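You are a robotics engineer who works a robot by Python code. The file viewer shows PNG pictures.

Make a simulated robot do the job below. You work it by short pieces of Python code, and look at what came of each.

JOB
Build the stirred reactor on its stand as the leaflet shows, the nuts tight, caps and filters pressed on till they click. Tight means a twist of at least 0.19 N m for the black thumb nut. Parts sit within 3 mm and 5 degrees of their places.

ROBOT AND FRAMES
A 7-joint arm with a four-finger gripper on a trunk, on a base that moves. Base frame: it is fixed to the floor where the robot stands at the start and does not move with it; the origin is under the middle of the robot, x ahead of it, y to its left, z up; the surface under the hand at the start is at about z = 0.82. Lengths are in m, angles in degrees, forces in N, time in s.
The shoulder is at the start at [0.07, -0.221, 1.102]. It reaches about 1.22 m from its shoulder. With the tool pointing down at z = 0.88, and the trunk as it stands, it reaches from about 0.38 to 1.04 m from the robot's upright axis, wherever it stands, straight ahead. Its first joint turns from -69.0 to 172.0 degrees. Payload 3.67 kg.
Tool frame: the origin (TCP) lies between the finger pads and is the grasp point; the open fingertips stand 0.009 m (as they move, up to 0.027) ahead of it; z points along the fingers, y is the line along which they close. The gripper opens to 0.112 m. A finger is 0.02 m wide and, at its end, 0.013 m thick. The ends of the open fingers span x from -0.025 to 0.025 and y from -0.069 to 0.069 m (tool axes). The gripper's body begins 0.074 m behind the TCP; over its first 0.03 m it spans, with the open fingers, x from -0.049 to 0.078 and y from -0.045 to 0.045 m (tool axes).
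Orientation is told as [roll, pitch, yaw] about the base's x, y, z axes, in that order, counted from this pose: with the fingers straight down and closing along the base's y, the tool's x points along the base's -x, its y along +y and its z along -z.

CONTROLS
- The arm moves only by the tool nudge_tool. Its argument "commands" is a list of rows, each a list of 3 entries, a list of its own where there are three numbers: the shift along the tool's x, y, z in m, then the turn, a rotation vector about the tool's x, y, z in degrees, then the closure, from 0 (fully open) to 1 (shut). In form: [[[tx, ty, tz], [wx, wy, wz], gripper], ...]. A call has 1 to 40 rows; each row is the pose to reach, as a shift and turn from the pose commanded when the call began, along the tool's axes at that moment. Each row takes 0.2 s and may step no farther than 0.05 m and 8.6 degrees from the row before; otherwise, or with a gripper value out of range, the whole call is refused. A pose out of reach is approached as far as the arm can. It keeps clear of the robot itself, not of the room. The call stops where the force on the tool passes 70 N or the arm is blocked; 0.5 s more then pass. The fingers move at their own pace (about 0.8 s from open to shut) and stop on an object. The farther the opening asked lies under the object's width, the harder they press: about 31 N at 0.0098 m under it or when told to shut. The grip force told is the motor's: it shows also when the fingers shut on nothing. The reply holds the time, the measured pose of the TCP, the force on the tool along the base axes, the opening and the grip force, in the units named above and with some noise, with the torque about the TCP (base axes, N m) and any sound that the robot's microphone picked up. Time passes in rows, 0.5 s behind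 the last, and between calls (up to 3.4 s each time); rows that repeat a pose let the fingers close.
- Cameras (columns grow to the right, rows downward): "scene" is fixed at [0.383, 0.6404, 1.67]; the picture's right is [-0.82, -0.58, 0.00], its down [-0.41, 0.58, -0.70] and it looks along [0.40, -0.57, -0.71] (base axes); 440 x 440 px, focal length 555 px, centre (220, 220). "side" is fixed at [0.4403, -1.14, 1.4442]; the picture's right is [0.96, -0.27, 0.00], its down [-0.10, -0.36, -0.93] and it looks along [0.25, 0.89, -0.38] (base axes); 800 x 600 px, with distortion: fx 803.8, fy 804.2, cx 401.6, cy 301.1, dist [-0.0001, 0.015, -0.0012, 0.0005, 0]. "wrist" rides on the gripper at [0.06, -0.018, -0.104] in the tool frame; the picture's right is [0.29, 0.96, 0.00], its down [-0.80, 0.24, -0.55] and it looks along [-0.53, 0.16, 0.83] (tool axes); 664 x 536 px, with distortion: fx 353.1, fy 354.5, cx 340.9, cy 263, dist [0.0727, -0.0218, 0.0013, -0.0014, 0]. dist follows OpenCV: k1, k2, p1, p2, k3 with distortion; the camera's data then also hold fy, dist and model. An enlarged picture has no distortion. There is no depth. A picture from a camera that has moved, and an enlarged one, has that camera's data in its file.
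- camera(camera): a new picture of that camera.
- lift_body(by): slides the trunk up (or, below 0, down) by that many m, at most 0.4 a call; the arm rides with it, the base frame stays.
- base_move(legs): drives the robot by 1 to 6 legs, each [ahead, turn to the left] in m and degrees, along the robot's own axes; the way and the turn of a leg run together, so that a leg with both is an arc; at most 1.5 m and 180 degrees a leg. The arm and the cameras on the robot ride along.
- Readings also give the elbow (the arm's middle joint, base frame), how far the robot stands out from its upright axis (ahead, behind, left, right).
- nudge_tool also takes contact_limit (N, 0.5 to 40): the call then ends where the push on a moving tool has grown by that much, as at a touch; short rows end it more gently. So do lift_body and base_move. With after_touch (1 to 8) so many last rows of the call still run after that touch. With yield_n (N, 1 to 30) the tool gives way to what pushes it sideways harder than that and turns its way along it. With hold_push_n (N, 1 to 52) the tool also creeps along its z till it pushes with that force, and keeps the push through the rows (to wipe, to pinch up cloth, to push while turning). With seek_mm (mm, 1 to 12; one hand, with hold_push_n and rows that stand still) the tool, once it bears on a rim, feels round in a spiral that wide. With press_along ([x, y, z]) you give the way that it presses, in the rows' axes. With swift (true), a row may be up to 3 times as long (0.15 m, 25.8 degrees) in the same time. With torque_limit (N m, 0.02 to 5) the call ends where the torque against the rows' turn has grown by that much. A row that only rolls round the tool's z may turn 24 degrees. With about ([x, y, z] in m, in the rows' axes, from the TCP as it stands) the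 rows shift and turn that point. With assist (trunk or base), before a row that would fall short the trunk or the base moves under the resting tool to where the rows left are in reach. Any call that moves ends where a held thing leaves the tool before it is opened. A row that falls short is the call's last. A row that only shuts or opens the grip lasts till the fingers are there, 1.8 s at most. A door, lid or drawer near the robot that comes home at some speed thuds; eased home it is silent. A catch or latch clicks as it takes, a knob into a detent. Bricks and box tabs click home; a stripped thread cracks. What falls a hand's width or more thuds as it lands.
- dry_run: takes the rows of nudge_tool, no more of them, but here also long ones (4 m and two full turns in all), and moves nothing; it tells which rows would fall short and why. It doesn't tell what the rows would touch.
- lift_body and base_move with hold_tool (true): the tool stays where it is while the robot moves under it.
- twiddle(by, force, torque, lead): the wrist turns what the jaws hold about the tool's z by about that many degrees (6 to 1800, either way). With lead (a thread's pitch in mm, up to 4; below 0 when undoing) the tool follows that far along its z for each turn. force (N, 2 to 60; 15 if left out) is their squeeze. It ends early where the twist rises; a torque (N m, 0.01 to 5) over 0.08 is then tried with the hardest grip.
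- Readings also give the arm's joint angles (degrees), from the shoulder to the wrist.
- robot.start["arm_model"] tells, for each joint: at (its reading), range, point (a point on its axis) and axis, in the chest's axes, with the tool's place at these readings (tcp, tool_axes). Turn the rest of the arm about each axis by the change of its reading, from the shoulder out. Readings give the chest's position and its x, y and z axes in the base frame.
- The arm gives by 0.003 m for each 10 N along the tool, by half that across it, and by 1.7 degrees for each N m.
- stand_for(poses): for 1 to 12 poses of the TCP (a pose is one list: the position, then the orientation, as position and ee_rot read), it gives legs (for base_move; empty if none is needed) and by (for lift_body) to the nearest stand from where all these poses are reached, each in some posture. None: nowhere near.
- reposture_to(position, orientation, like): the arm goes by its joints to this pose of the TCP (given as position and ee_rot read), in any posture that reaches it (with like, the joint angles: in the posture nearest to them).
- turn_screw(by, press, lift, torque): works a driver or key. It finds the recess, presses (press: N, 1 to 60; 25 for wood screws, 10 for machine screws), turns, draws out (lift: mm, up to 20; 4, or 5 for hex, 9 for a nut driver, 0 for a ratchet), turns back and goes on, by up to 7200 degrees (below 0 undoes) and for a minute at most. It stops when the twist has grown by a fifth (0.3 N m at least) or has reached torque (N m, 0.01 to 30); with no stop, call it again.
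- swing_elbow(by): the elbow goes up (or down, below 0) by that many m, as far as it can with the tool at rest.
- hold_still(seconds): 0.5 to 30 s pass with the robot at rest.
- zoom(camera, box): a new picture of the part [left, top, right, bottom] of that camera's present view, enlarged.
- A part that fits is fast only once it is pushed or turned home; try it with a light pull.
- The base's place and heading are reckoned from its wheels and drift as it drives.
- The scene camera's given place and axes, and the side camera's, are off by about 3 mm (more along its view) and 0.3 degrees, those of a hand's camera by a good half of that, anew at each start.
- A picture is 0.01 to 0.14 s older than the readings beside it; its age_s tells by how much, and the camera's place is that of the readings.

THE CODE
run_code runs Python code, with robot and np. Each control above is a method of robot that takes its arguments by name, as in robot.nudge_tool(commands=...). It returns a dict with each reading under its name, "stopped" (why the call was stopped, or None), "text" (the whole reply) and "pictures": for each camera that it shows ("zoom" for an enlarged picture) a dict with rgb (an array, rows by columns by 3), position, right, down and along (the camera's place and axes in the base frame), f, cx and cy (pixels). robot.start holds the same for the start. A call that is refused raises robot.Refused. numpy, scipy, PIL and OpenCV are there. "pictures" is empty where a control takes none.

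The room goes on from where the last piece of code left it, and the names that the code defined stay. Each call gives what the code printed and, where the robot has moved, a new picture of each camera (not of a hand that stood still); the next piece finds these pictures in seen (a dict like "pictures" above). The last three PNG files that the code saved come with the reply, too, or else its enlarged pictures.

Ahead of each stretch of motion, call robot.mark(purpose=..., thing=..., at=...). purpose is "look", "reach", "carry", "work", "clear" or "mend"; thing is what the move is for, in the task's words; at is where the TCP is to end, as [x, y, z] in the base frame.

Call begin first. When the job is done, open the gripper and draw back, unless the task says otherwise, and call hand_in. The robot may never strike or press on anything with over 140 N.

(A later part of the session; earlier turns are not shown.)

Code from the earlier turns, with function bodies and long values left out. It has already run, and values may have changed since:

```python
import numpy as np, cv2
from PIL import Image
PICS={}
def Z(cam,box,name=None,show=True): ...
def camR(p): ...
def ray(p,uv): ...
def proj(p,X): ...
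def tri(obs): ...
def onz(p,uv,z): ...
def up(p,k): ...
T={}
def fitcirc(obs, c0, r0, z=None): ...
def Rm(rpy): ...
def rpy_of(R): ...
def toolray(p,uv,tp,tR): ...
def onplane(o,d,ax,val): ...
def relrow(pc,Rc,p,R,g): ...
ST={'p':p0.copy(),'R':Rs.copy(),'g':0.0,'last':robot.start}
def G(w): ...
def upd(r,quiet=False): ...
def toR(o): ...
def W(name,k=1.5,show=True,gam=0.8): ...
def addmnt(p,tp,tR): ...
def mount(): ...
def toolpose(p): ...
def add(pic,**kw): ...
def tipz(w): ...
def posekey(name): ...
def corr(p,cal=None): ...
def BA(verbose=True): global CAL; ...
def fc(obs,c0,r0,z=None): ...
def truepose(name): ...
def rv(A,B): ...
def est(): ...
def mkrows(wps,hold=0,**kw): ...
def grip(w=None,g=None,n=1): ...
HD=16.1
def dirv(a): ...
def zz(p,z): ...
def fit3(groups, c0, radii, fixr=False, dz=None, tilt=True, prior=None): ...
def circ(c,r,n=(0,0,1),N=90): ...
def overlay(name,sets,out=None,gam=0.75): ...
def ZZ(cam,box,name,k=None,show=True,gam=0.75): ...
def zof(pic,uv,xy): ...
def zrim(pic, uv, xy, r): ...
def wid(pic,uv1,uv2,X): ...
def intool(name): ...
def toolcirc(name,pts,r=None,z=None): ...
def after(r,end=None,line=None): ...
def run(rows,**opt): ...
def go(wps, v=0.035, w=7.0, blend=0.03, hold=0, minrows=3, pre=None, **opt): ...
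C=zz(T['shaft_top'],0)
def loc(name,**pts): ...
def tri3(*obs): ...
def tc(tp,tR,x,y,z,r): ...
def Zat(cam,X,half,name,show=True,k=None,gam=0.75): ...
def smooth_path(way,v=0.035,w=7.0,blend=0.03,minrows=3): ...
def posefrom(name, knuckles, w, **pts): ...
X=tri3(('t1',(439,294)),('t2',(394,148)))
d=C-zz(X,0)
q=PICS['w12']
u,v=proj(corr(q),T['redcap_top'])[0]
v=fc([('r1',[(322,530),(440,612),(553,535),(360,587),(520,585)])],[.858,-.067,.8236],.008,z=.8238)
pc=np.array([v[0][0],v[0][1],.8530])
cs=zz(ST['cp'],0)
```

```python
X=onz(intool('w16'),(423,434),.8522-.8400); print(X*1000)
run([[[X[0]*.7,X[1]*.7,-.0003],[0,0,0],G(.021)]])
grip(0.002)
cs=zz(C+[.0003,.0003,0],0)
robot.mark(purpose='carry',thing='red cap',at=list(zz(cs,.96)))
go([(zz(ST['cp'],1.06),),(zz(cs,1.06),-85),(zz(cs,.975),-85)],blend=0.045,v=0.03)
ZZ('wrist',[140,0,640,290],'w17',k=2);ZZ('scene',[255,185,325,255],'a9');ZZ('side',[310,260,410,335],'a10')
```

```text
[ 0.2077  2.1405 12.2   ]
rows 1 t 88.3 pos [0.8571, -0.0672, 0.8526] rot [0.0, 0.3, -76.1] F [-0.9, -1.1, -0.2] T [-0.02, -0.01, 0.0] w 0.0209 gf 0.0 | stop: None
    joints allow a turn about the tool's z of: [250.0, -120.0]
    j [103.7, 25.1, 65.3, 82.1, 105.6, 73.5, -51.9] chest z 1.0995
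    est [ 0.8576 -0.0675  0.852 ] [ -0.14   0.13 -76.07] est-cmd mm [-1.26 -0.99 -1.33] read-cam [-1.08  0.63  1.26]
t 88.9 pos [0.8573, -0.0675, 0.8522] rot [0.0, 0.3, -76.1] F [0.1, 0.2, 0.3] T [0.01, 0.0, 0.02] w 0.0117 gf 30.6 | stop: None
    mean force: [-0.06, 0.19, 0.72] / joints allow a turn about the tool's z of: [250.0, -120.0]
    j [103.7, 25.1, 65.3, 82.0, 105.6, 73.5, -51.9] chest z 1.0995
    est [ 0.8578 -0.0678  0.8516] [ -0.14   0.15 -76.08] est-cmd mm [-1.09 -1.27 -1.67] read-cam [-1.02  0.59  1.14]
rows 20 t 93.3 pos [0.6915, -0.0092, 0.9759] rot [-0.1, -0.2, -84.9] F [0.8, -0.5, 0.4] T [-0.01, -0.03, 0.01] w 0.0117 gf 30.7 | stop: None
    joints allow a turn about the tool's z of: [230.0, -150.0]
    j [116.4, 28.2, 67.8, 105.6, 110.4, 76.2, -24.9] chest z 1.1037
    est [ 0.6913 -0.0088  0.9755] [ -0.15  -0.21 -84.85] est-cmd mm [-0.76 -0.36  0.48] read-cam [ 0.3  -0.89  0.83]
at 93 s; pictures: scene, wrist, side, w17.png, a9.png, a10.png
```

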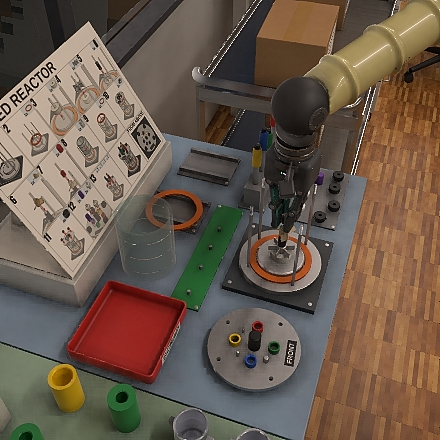

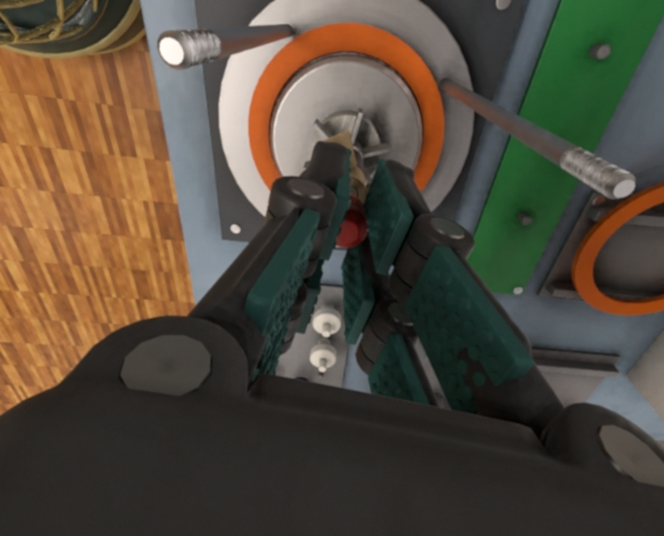

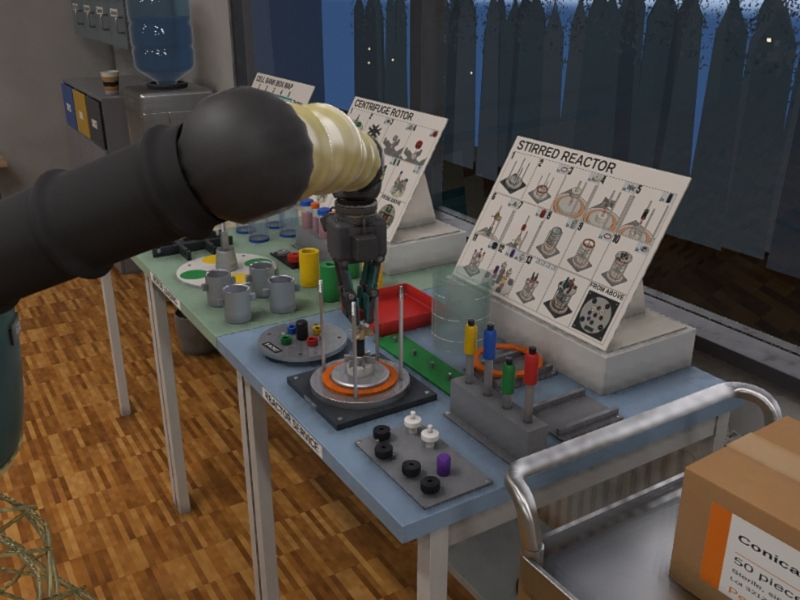

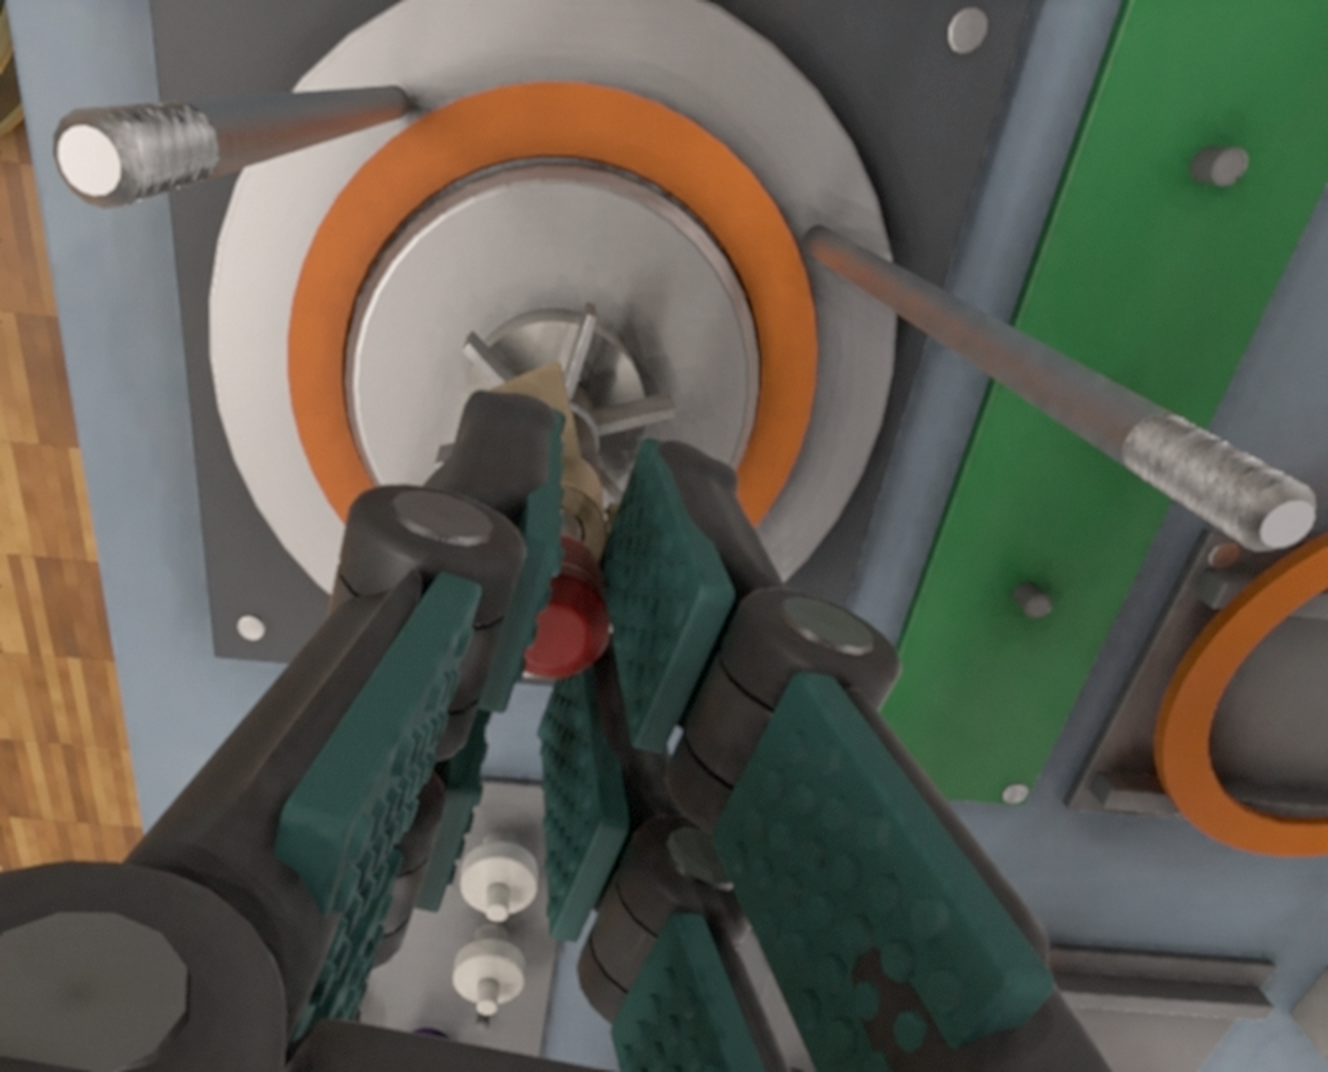

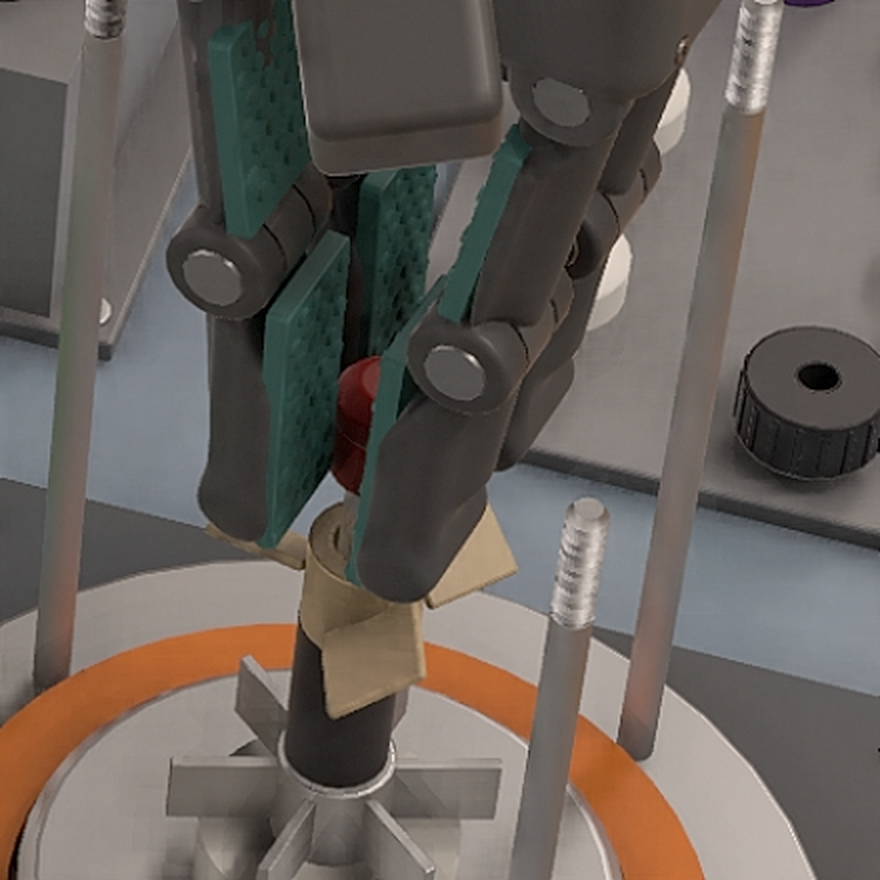

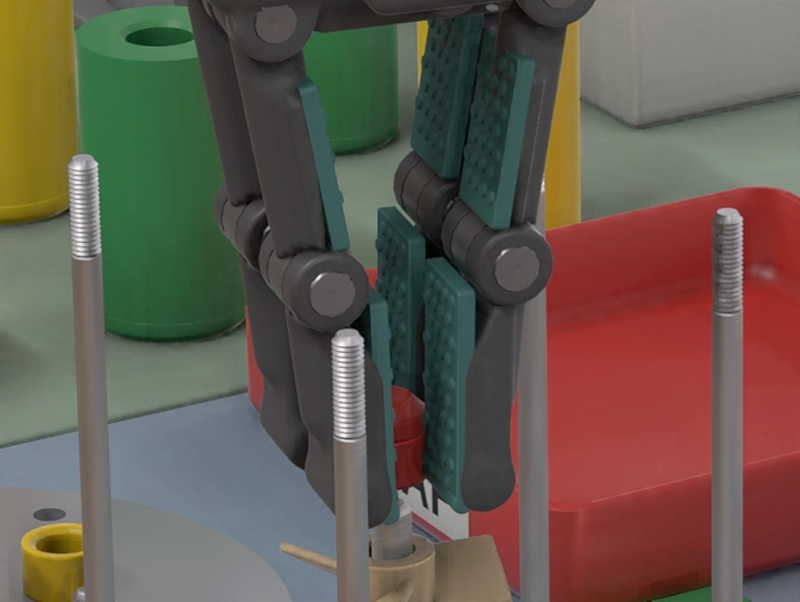

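```python
tp,tR=posefrom('w17',[('a9',1,1,(211,277)),('a9',1,-1,(455,373)),('a10',-1,-1,(331,293)),('a10',-1,1,(516,269))],.0117,FL_top=(89,160),BL_top=(1286,523),scr_BL=(967,30),scr_FR=(250,628),filt1=(498,914),filt2=(486,1008),strip2=(1015,794),ringAs=(1223,554))
d=zz(C-tp,0); cs=zz(ST['cp']+d*0.3,0)
robot.mark(purpose='work',thing='red cap',at=list(zz(cs,.959)))
go([(zz(cs,.9575),)],v=0.003,contact_limit=8)
Zat('side',zz(C,.945),.04,'t2')
```

```text
loc [ 0.6911 -0.0092  0.9748] [ -0.1   -0.19 -84.87] shift mm [-0.15 -0.82 -0.31] max res 1.0 true-cmd [-1.05 -0.77 -0.22]
rows 8 t 95.1 pos [0.6923, -0.0083, 0.9605] rot [0.0, -0.2, -84.9] F [-0.2, -0.4, 8.5] T [-0.01, -0.01, 0.01] w 0.0117 gf 30.9 | stop: None
    joints allow a turn about the tool's z of: [230.0, -150.0]
    j [115.6, 28.0, 67.2, 105.8, 109.5, 75.1, -24.6] chest z 1.1038
    est [ 0.6913 -0.0082  0.9599] [  0.01  -0.24 -84.89] est-cmd mm [-1.    0.06  2.44] read-cam [ 1.94 -0.22  1.12]
at 95 s; pictures: scene, wrist, side, t2.png
```

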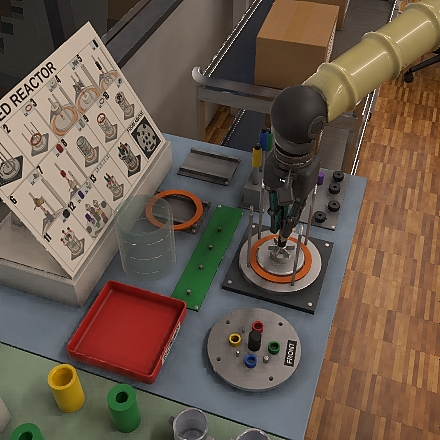

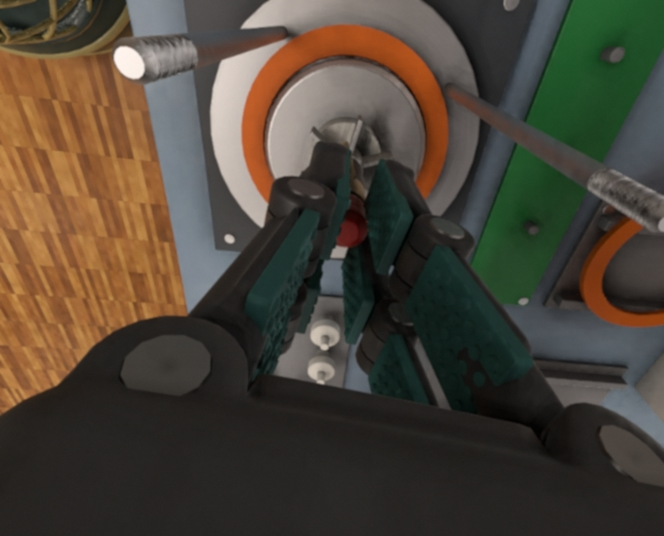

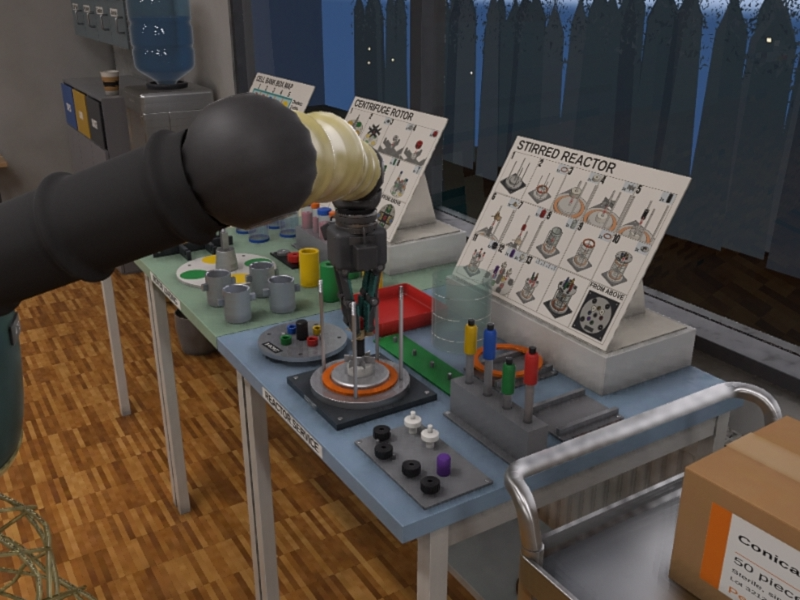

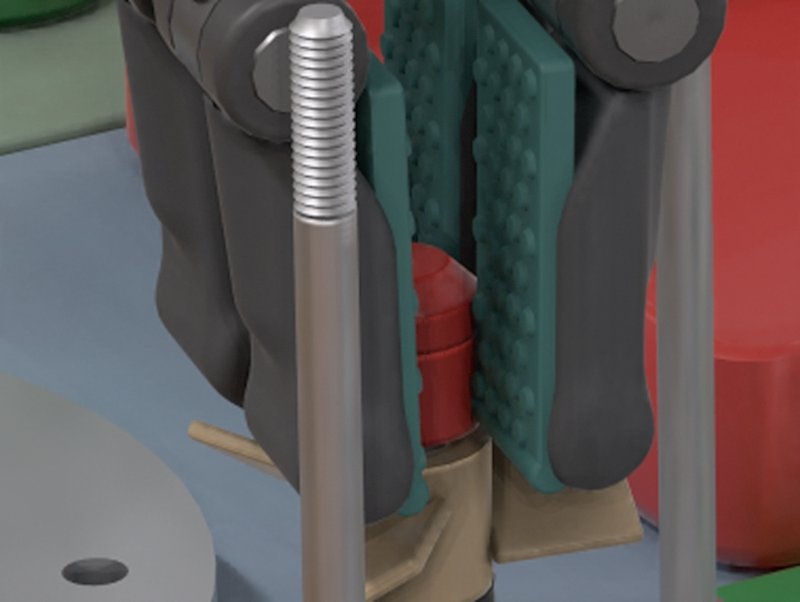

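```python
r=run([[[0,0,z],[0,0,0],ST['g']] for z in (.001,.002,.003,.004)])
Zat('side',zz(C,.945),.04,'t2')
```

```text
rows 4 t 96.1 pos [0.6911, -0.0094, 0.9595] rot [0.2, -0.3, -84.9] F [3.3, -0.3, 15.6] T [0.06, -0.08, -0.01] w 0.0117 gf 31.2 | stop: None
    joints allow a turn about the tool's z of: [230.0, -150.0] / heard: snap
    j [115.6, 28.1, 67.1, 105.9, 109.2, 74.9, -24.4] chest z 1.1038
    est [ 0.6918 -0.0085  0.9596] [  0.26  -0.1  -84.82] est-cmd mm [-0.57 -0.28  6.12] read-cam [-1.32 -1.73 -0.24]
at 96 s; pictures: scene, wrist, side, t2.png
```

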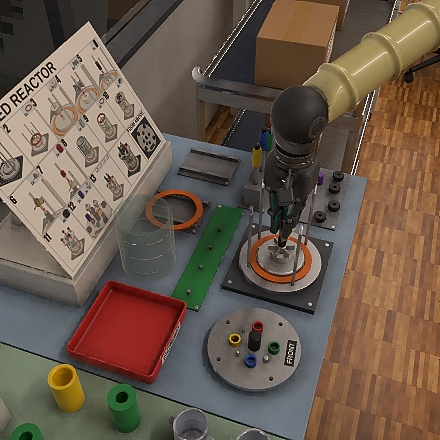

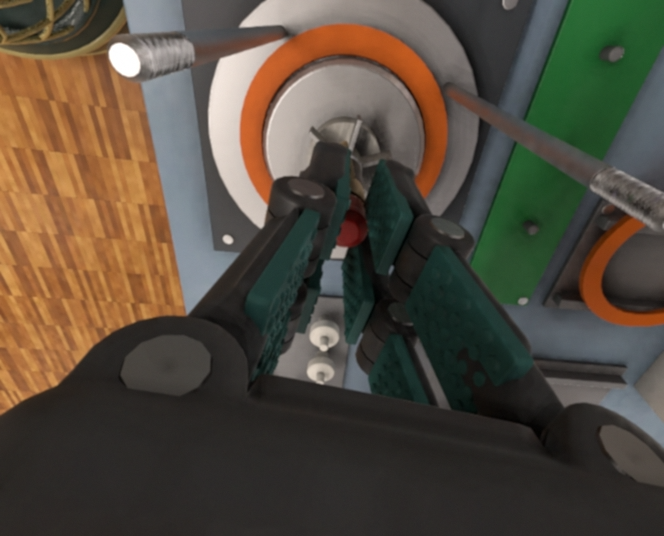

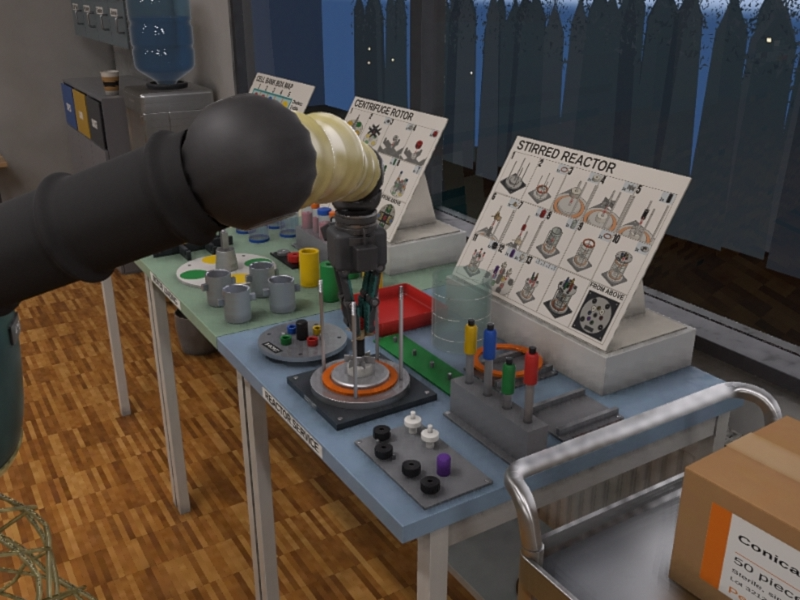

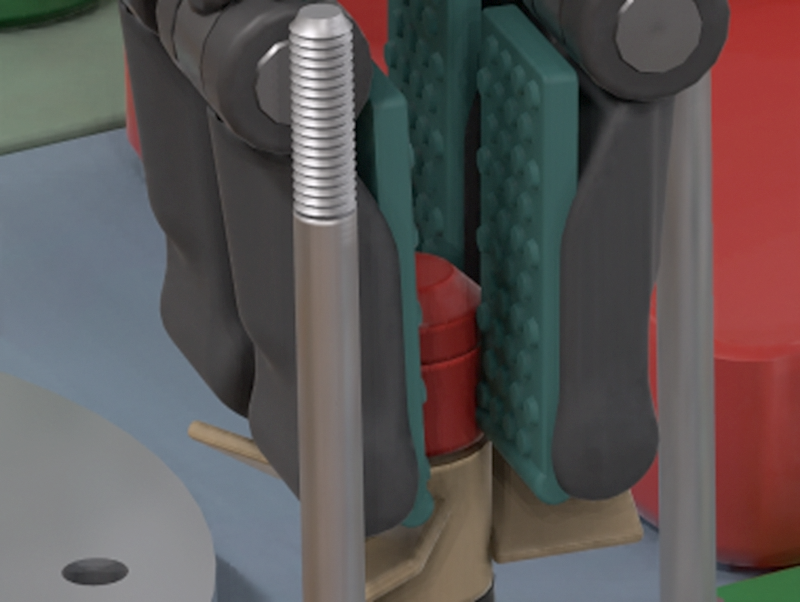

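```python
r=run([[[0,0,-z],[0,0,0],ST['g']] for z in (.003,.0055,.007,.0075,.0075)])
```

```text
rows 5 t 97.2 pos [0.6913, -0.0095, 0.9595] rot [0.1, 0.2, -85.2] F [-1.5, 1.1, -3.9] T [0.09, 0.01, 0.01] w 0.0117 gf 30.7 | stop: None
    joints allow a turn about the tool's z of: [230.0, -150.0]
    j [115.6, 28.3, 67.2, 105.9, 109.4, 74.7, -24.1] chest z 1.1036
    est [ 0.6915 -0.0095  0.9599] [  0.13   0.27 -85.31] est-cmd mm [-0.79 -1.27 -1.1 ] read-cam [-0.49  0.05 -0.79]
at 97 s; pictures: scene, wrist, side
```

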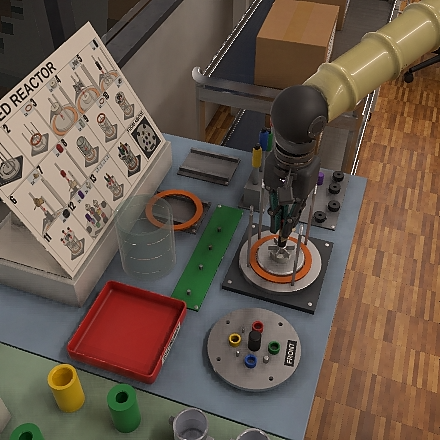

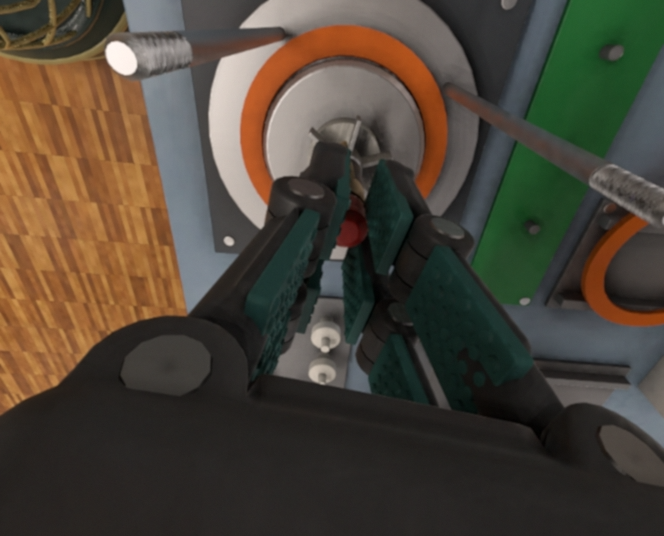

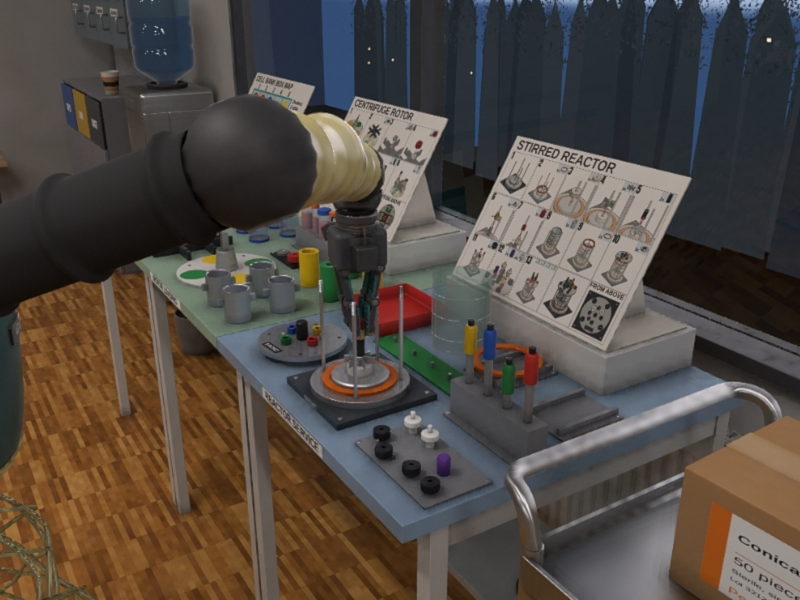

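```python
ux=dirv(HD);uy=dirv(HD+90)
ped=tri3(('s3',(720,166)),('c4',(287,57))); brd=tri3(('s3',(718,137)),('c4',(247,45)))
gc=np.array([.9128,.1277,0]); print((ped-gc)@ux,(brd-gc)@ux)
Zat('scene',zz(gc,.90),.095,'gl1');Zat('side',zz(gc,.885),.105,'gl2')
```

```text
tri [ 1.0609 -0.1306  0.8867] [0.44, 0.44]
tri [ 1.0661 -0.121   0.8929] [1.15, 1.15]
0.07063555907289454 0.07835516238281472
at 97 s; pictures: gl1.png, gl2.png
```

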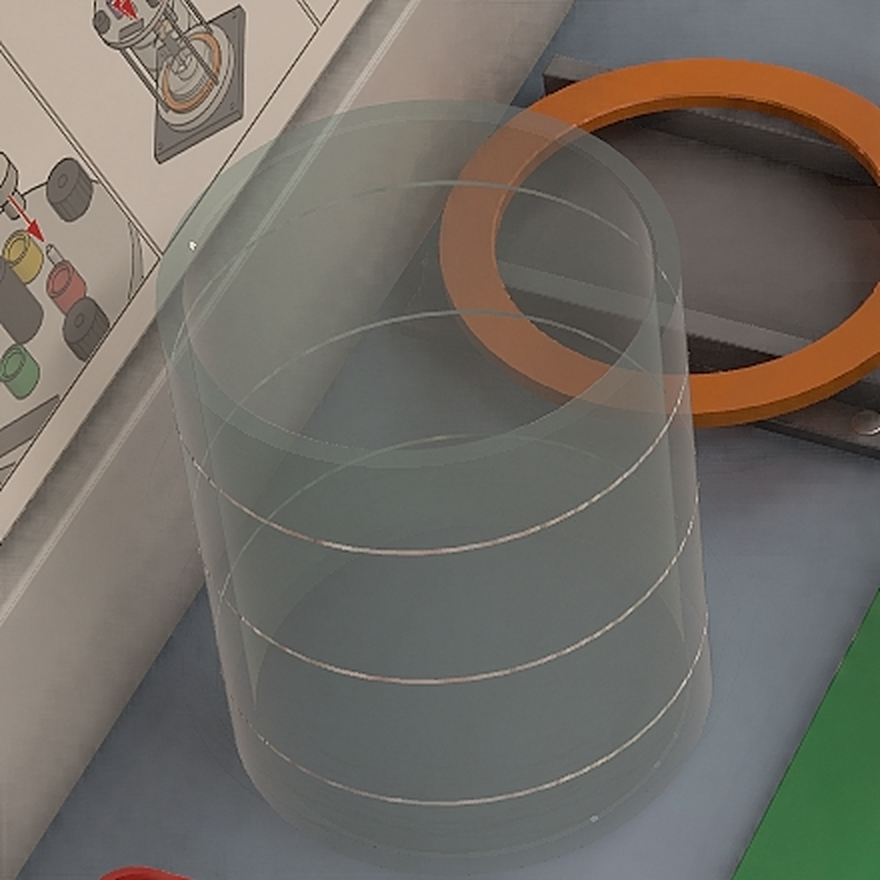

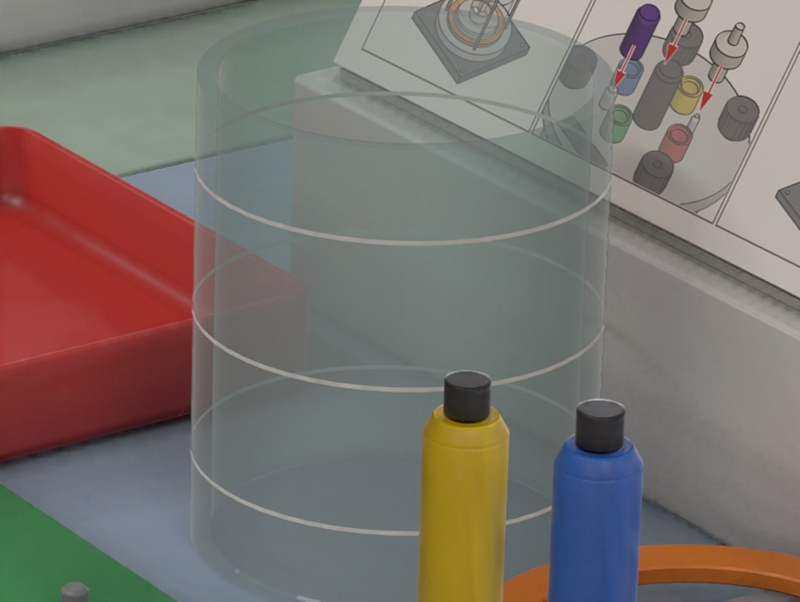

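```python
v=fit3([[('gl1',[(156,290),(682,265),(440,100),(400,467),(250,150),(600,400)]),('gl2',[(197,72),(614,85),(400,5),(420,144)])],
[('gl1',[(182,285),(655,262),(440,118),(400,448)]),('gl2',[(218,70),(591,85)])]],[.9128,.1277,.948],[.054,.048],tilt=False)
gc=zz(v,0); gtop=v[2]
cs=zz(ST['cp'],0)
robot.mark(purpose='clear',thing='red cap',at=list(zz(cs,1.04)))
go([(zz(cs,1.04),)],v=0.03,pre=0.024)
robot.mark(purpose='reach',thing='glass cylinder',at=list(zz(gc,gtop-.016)))
go([(zz(gc,1.04)+[-.06,-.035,0],-76,0.0),(zz(gc,1.02),-74,0.0),(zz(gc,gtop+.016),-74,0.0)],blend=0.03,v=0.03)
W('w18',k=2);Zat('scene',zz(gc,.95),.1,'gl3');Zat('side',zz(gc,.95),.105,'gl4')
```

```text
centre [0.9126 0.1282 0.9489] axis lean deg (x,y) [-0. -0.] r [0.0538 0.0484] rms 0.33
rows 6 t 99.8 pos [0.6911, -0.0105, 1.0386] rot [0.1, 0.1, -85.2] F [-0.9, 0.0, -0.7] T [0.03, 0.01, 0.04] w 0.0244 gf 0.0 | stop: None
    joints allow a turn about the tool's z of: [230.0, -150.0]
    j [120.1, 28.6, 70.1, 103.9, 114.6, 79.8, -26.2] chest z 1.1037
    est [ 0.6911 -0.0102  1.0386] [  0.21   0.22 -85.33] est-cmd mm [-1.28 -1.92 -1.37] read-cam [ 0.09 -0.66 -0.06]
rows 15 t 103.0 pos [0.9124, 0.129, 0.9661] rot [-0.1, 0.1, -74.3] F [-0.1, 0.3, -0.3] T [0.0, -0.01, 0.02] w 0.1122 gf 0.1 | stop: None
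    joints allow a turn about the tool's z of: [240.0, -110.0]
    j [105.1, 3.0, 70.8, 56.4, 112.9, 83.7, -56.1] chest z 1.1037
    est [0.9123 0.1287 0.9662] [ -0.11   0.19 -74.25] est-cmd mm [-0.36  0.56  1.24] read-cam [ 0.24  0.51 -0.18]
at 103 s; pictures: scene, wrist, side, w18.png, gl3.png, gl4.png
```

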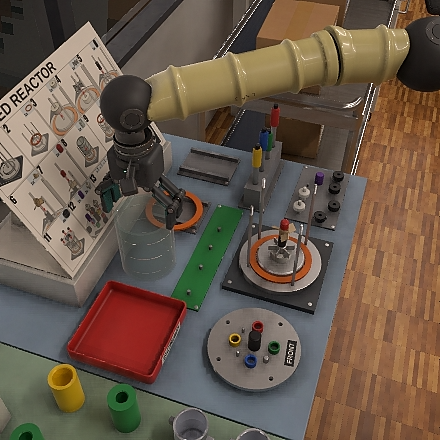

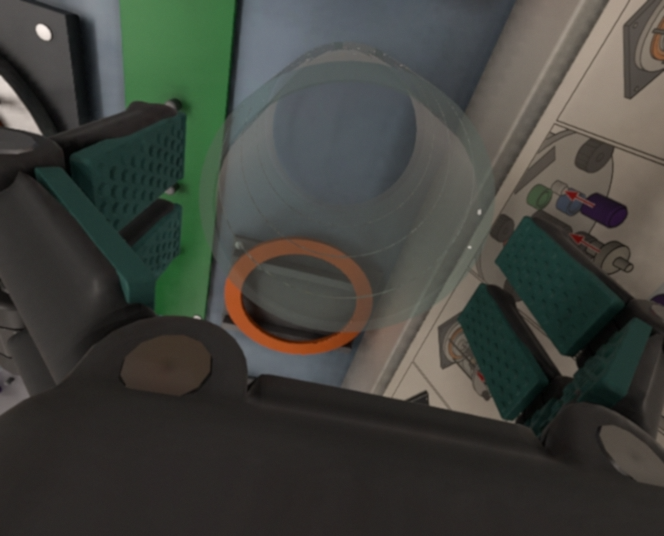

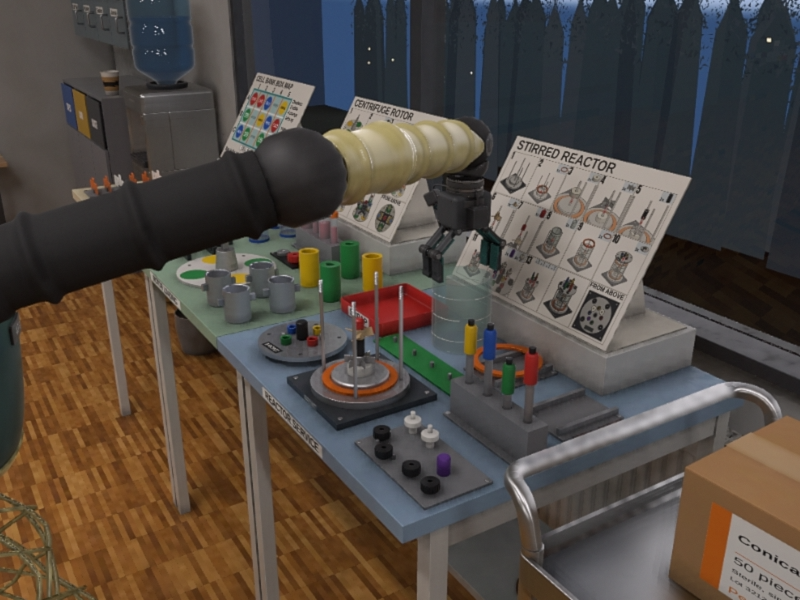

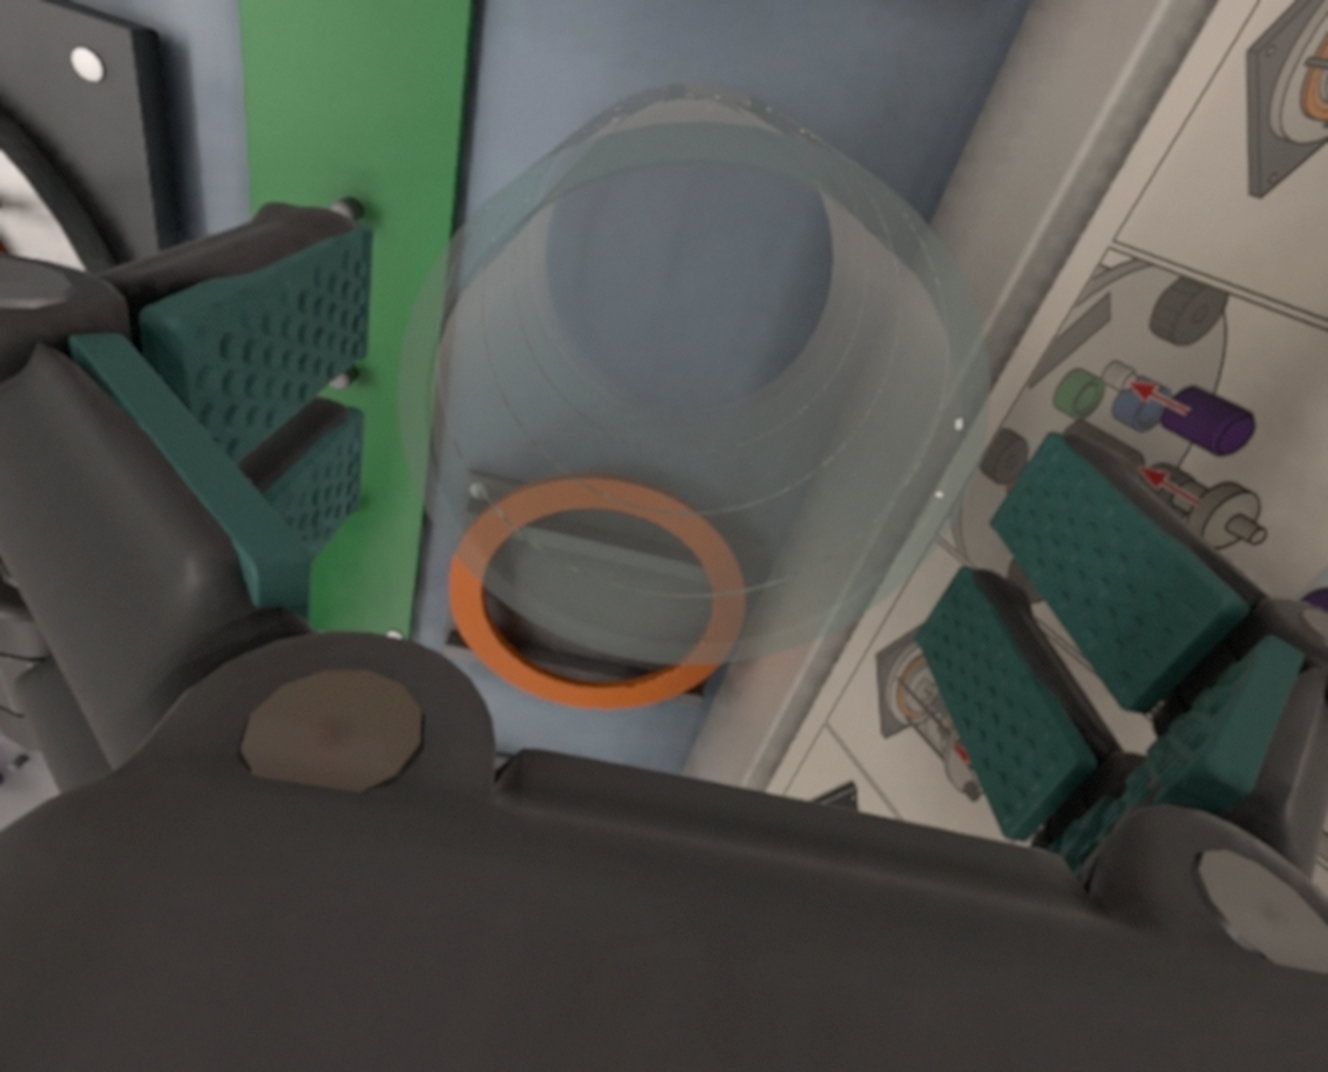

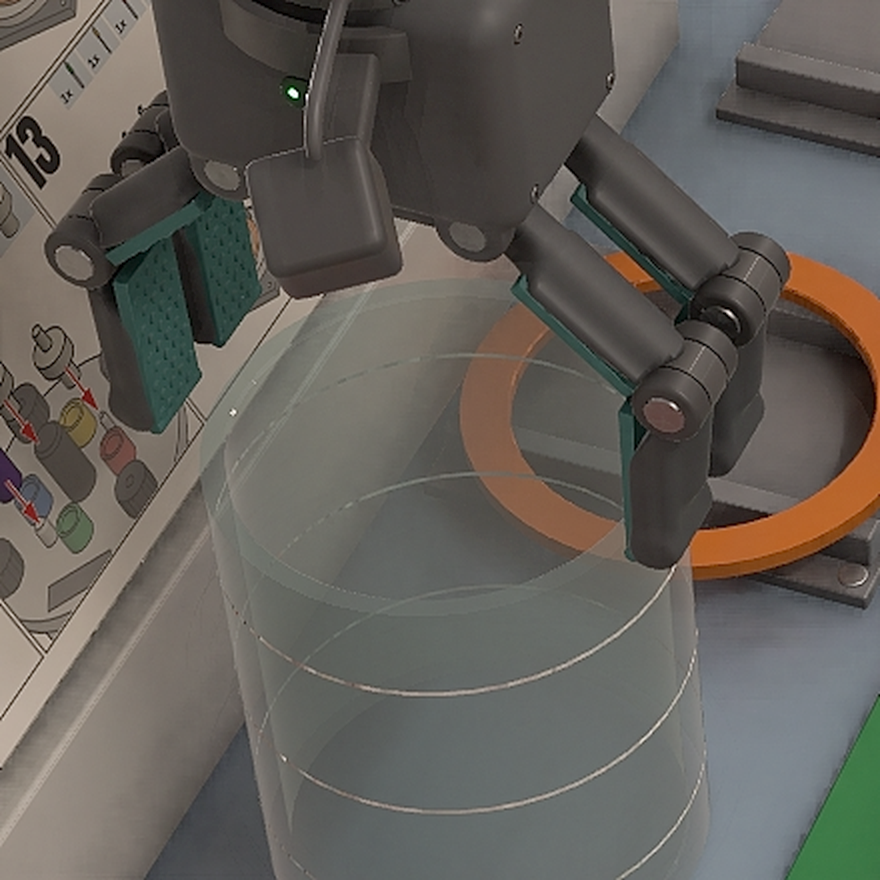

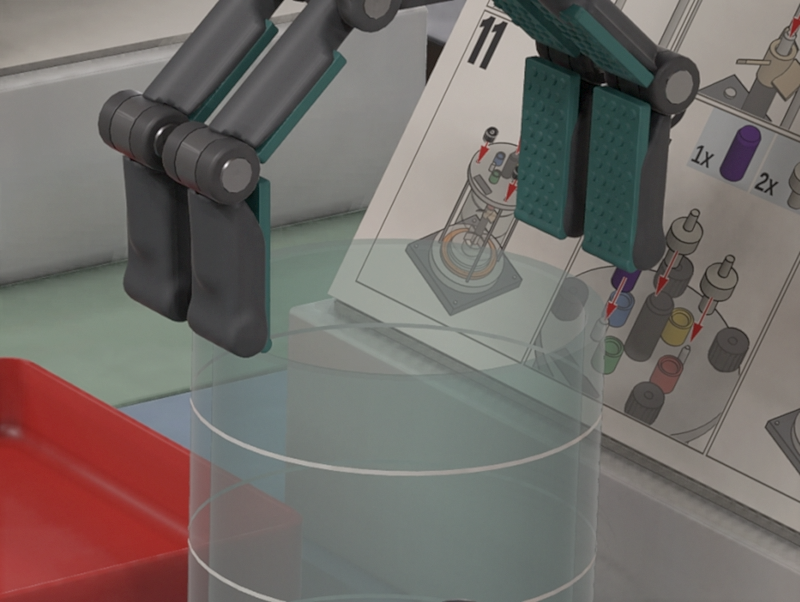

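```python
tp,tR=posefrom('w18',[('gl3',1,1,(74,264)),('gl3',1,-1,(663,414)),('gl4',-1,-1,(236,175)),('gl4',-1,1,(679,87))],.1122,scr_BL=(87,64),ringAs=(477,489))
print(tR.T@(zz(gc,gtop)-tp)*1000)
toolcirc('w18',[(399,390),(991,400),(700,121),(690,666),(480,205),(900,592),(905,205)],r=.0539)
overlay('w18',[circ(zz(gc,gtop),.0539),circ(zz(gc,gtop),.0484)],gam=1)
```

```text
loc [0.9124 0.1283 0.964 ] [ -0.12   0.14 -74.22] shift mm [ 0.2  -0.2  -2.24] max res 2.0 true-cmd [-0.28  0.12 -0.91]
[-0.2299  0.27   15.0853]
in tool mm [-0.81  0.65 15.91 53.9 ] rms 0.28
at 103 s; pictures: w18_o.png
```

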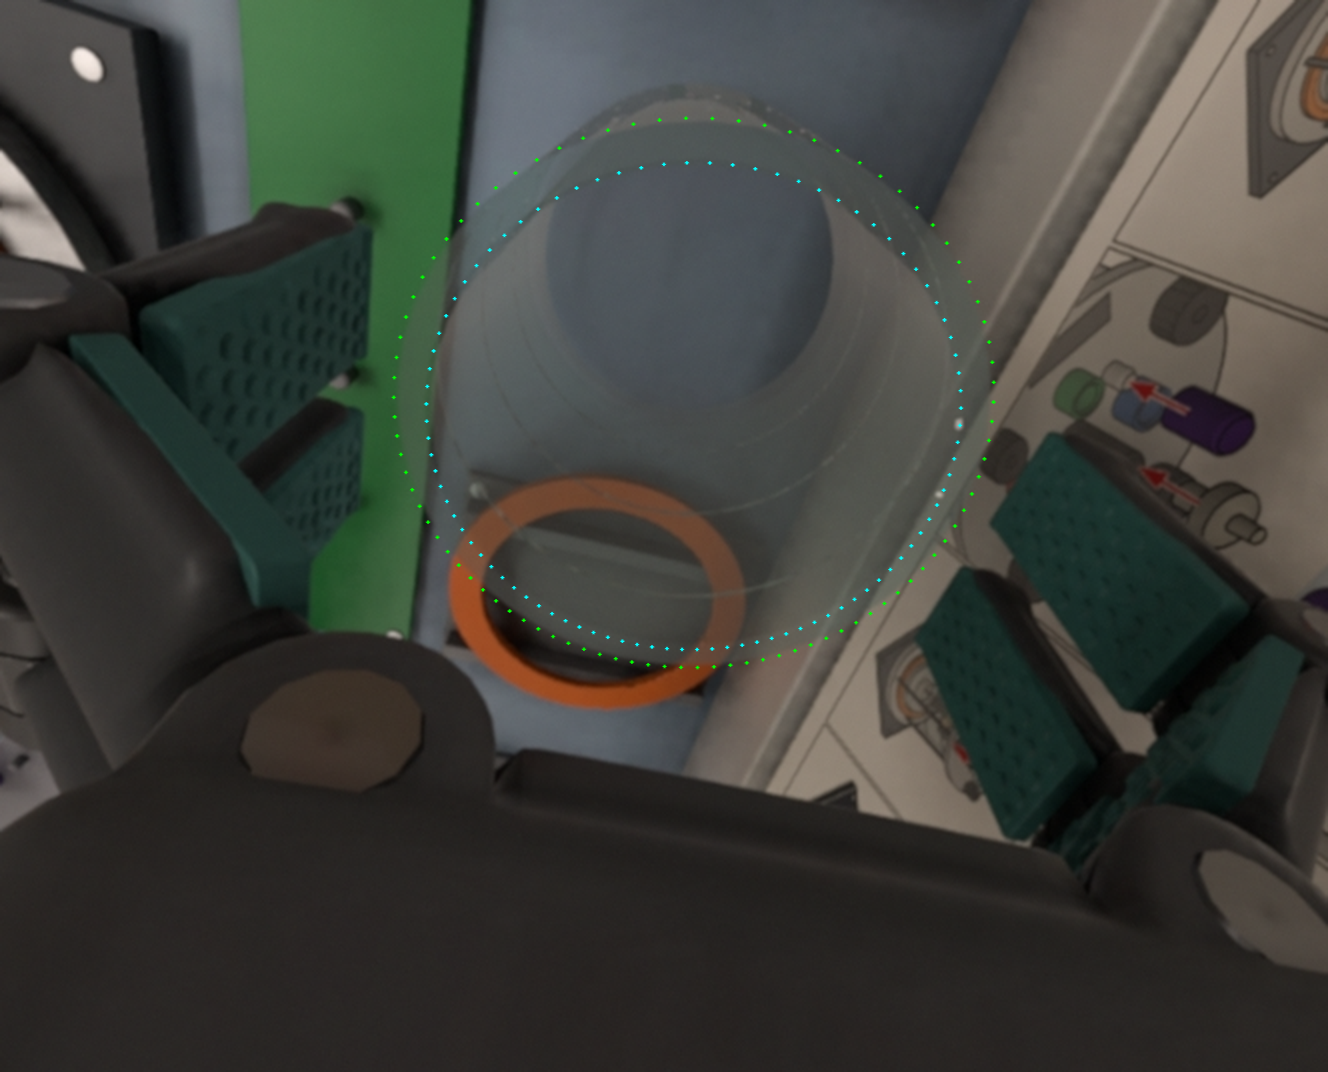

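```python
cs=zz(ST['cp'],0)+[.0003,0,0]
r=go([(zz(cs,.931),)],v=0.005,contact_limit=4)
if not r['stopped']:
    grip(0.098)
    rows,_=mkrows([(zz(cs,1.02),),(zz(cs,1.14)+[-.03,-.02,0],),(zz(C,1.14),),(zz(C,.96),)],v=.03); print(robot.dry_run(commands=rows)['text'])
W('w19',k=1.5);Zat('side',zz(gc,.91),.12,'gl5')
```

```text
rows 9 t 105.4 pos [0.912, 0.1276, 0.9308] rot [-0.1, 0.1, -74.3] F [0.4, -0.7, 0.7] T [0.05, 0.0, -0.01] w 0.1122 gf 0.0 | stop: None
    joints allow a turn about the tool's z of: [240.0, -110.0]
    j [103.3, 3.2, 70.0, 57.2, 111.9, 81.7, -55.7] chest z 1.1037
    est [0.9123 0.1279 0.9313] [ -0.04   0.1  -74.39] est-cmd mm [-0.64 -0.23  0.29] read-cam [-0.61 -0.7  -0.99]
t 105.9 pos [0.912, 0.1279, 0.9314] rot [-0.1, 0.1, -74.3] F [-0.6, 0.7, 1.4] T [0.01, -0.13, 0.0] w 0.1064 gf 25.7 | stop: None
    mean force: [0.0, 0.32, 0.67] / joints allow a turn about the tool's z of: [240.0, -110.0]
    j [103.2, 3.2, 70.0, 57.1, 111.9, 81.7, -55.7] chest z 1.1037
    est [0.9121 0.1276 0.9312] [ -0.11   0.08 -74.37] est-cmd mm [-0.8  -0.56  0.23] read-cam [-0.3   0.57  0.34]
every row is in reach
at 106 s; pictures: scene, wrist, side, w19.png, gl5.png
```

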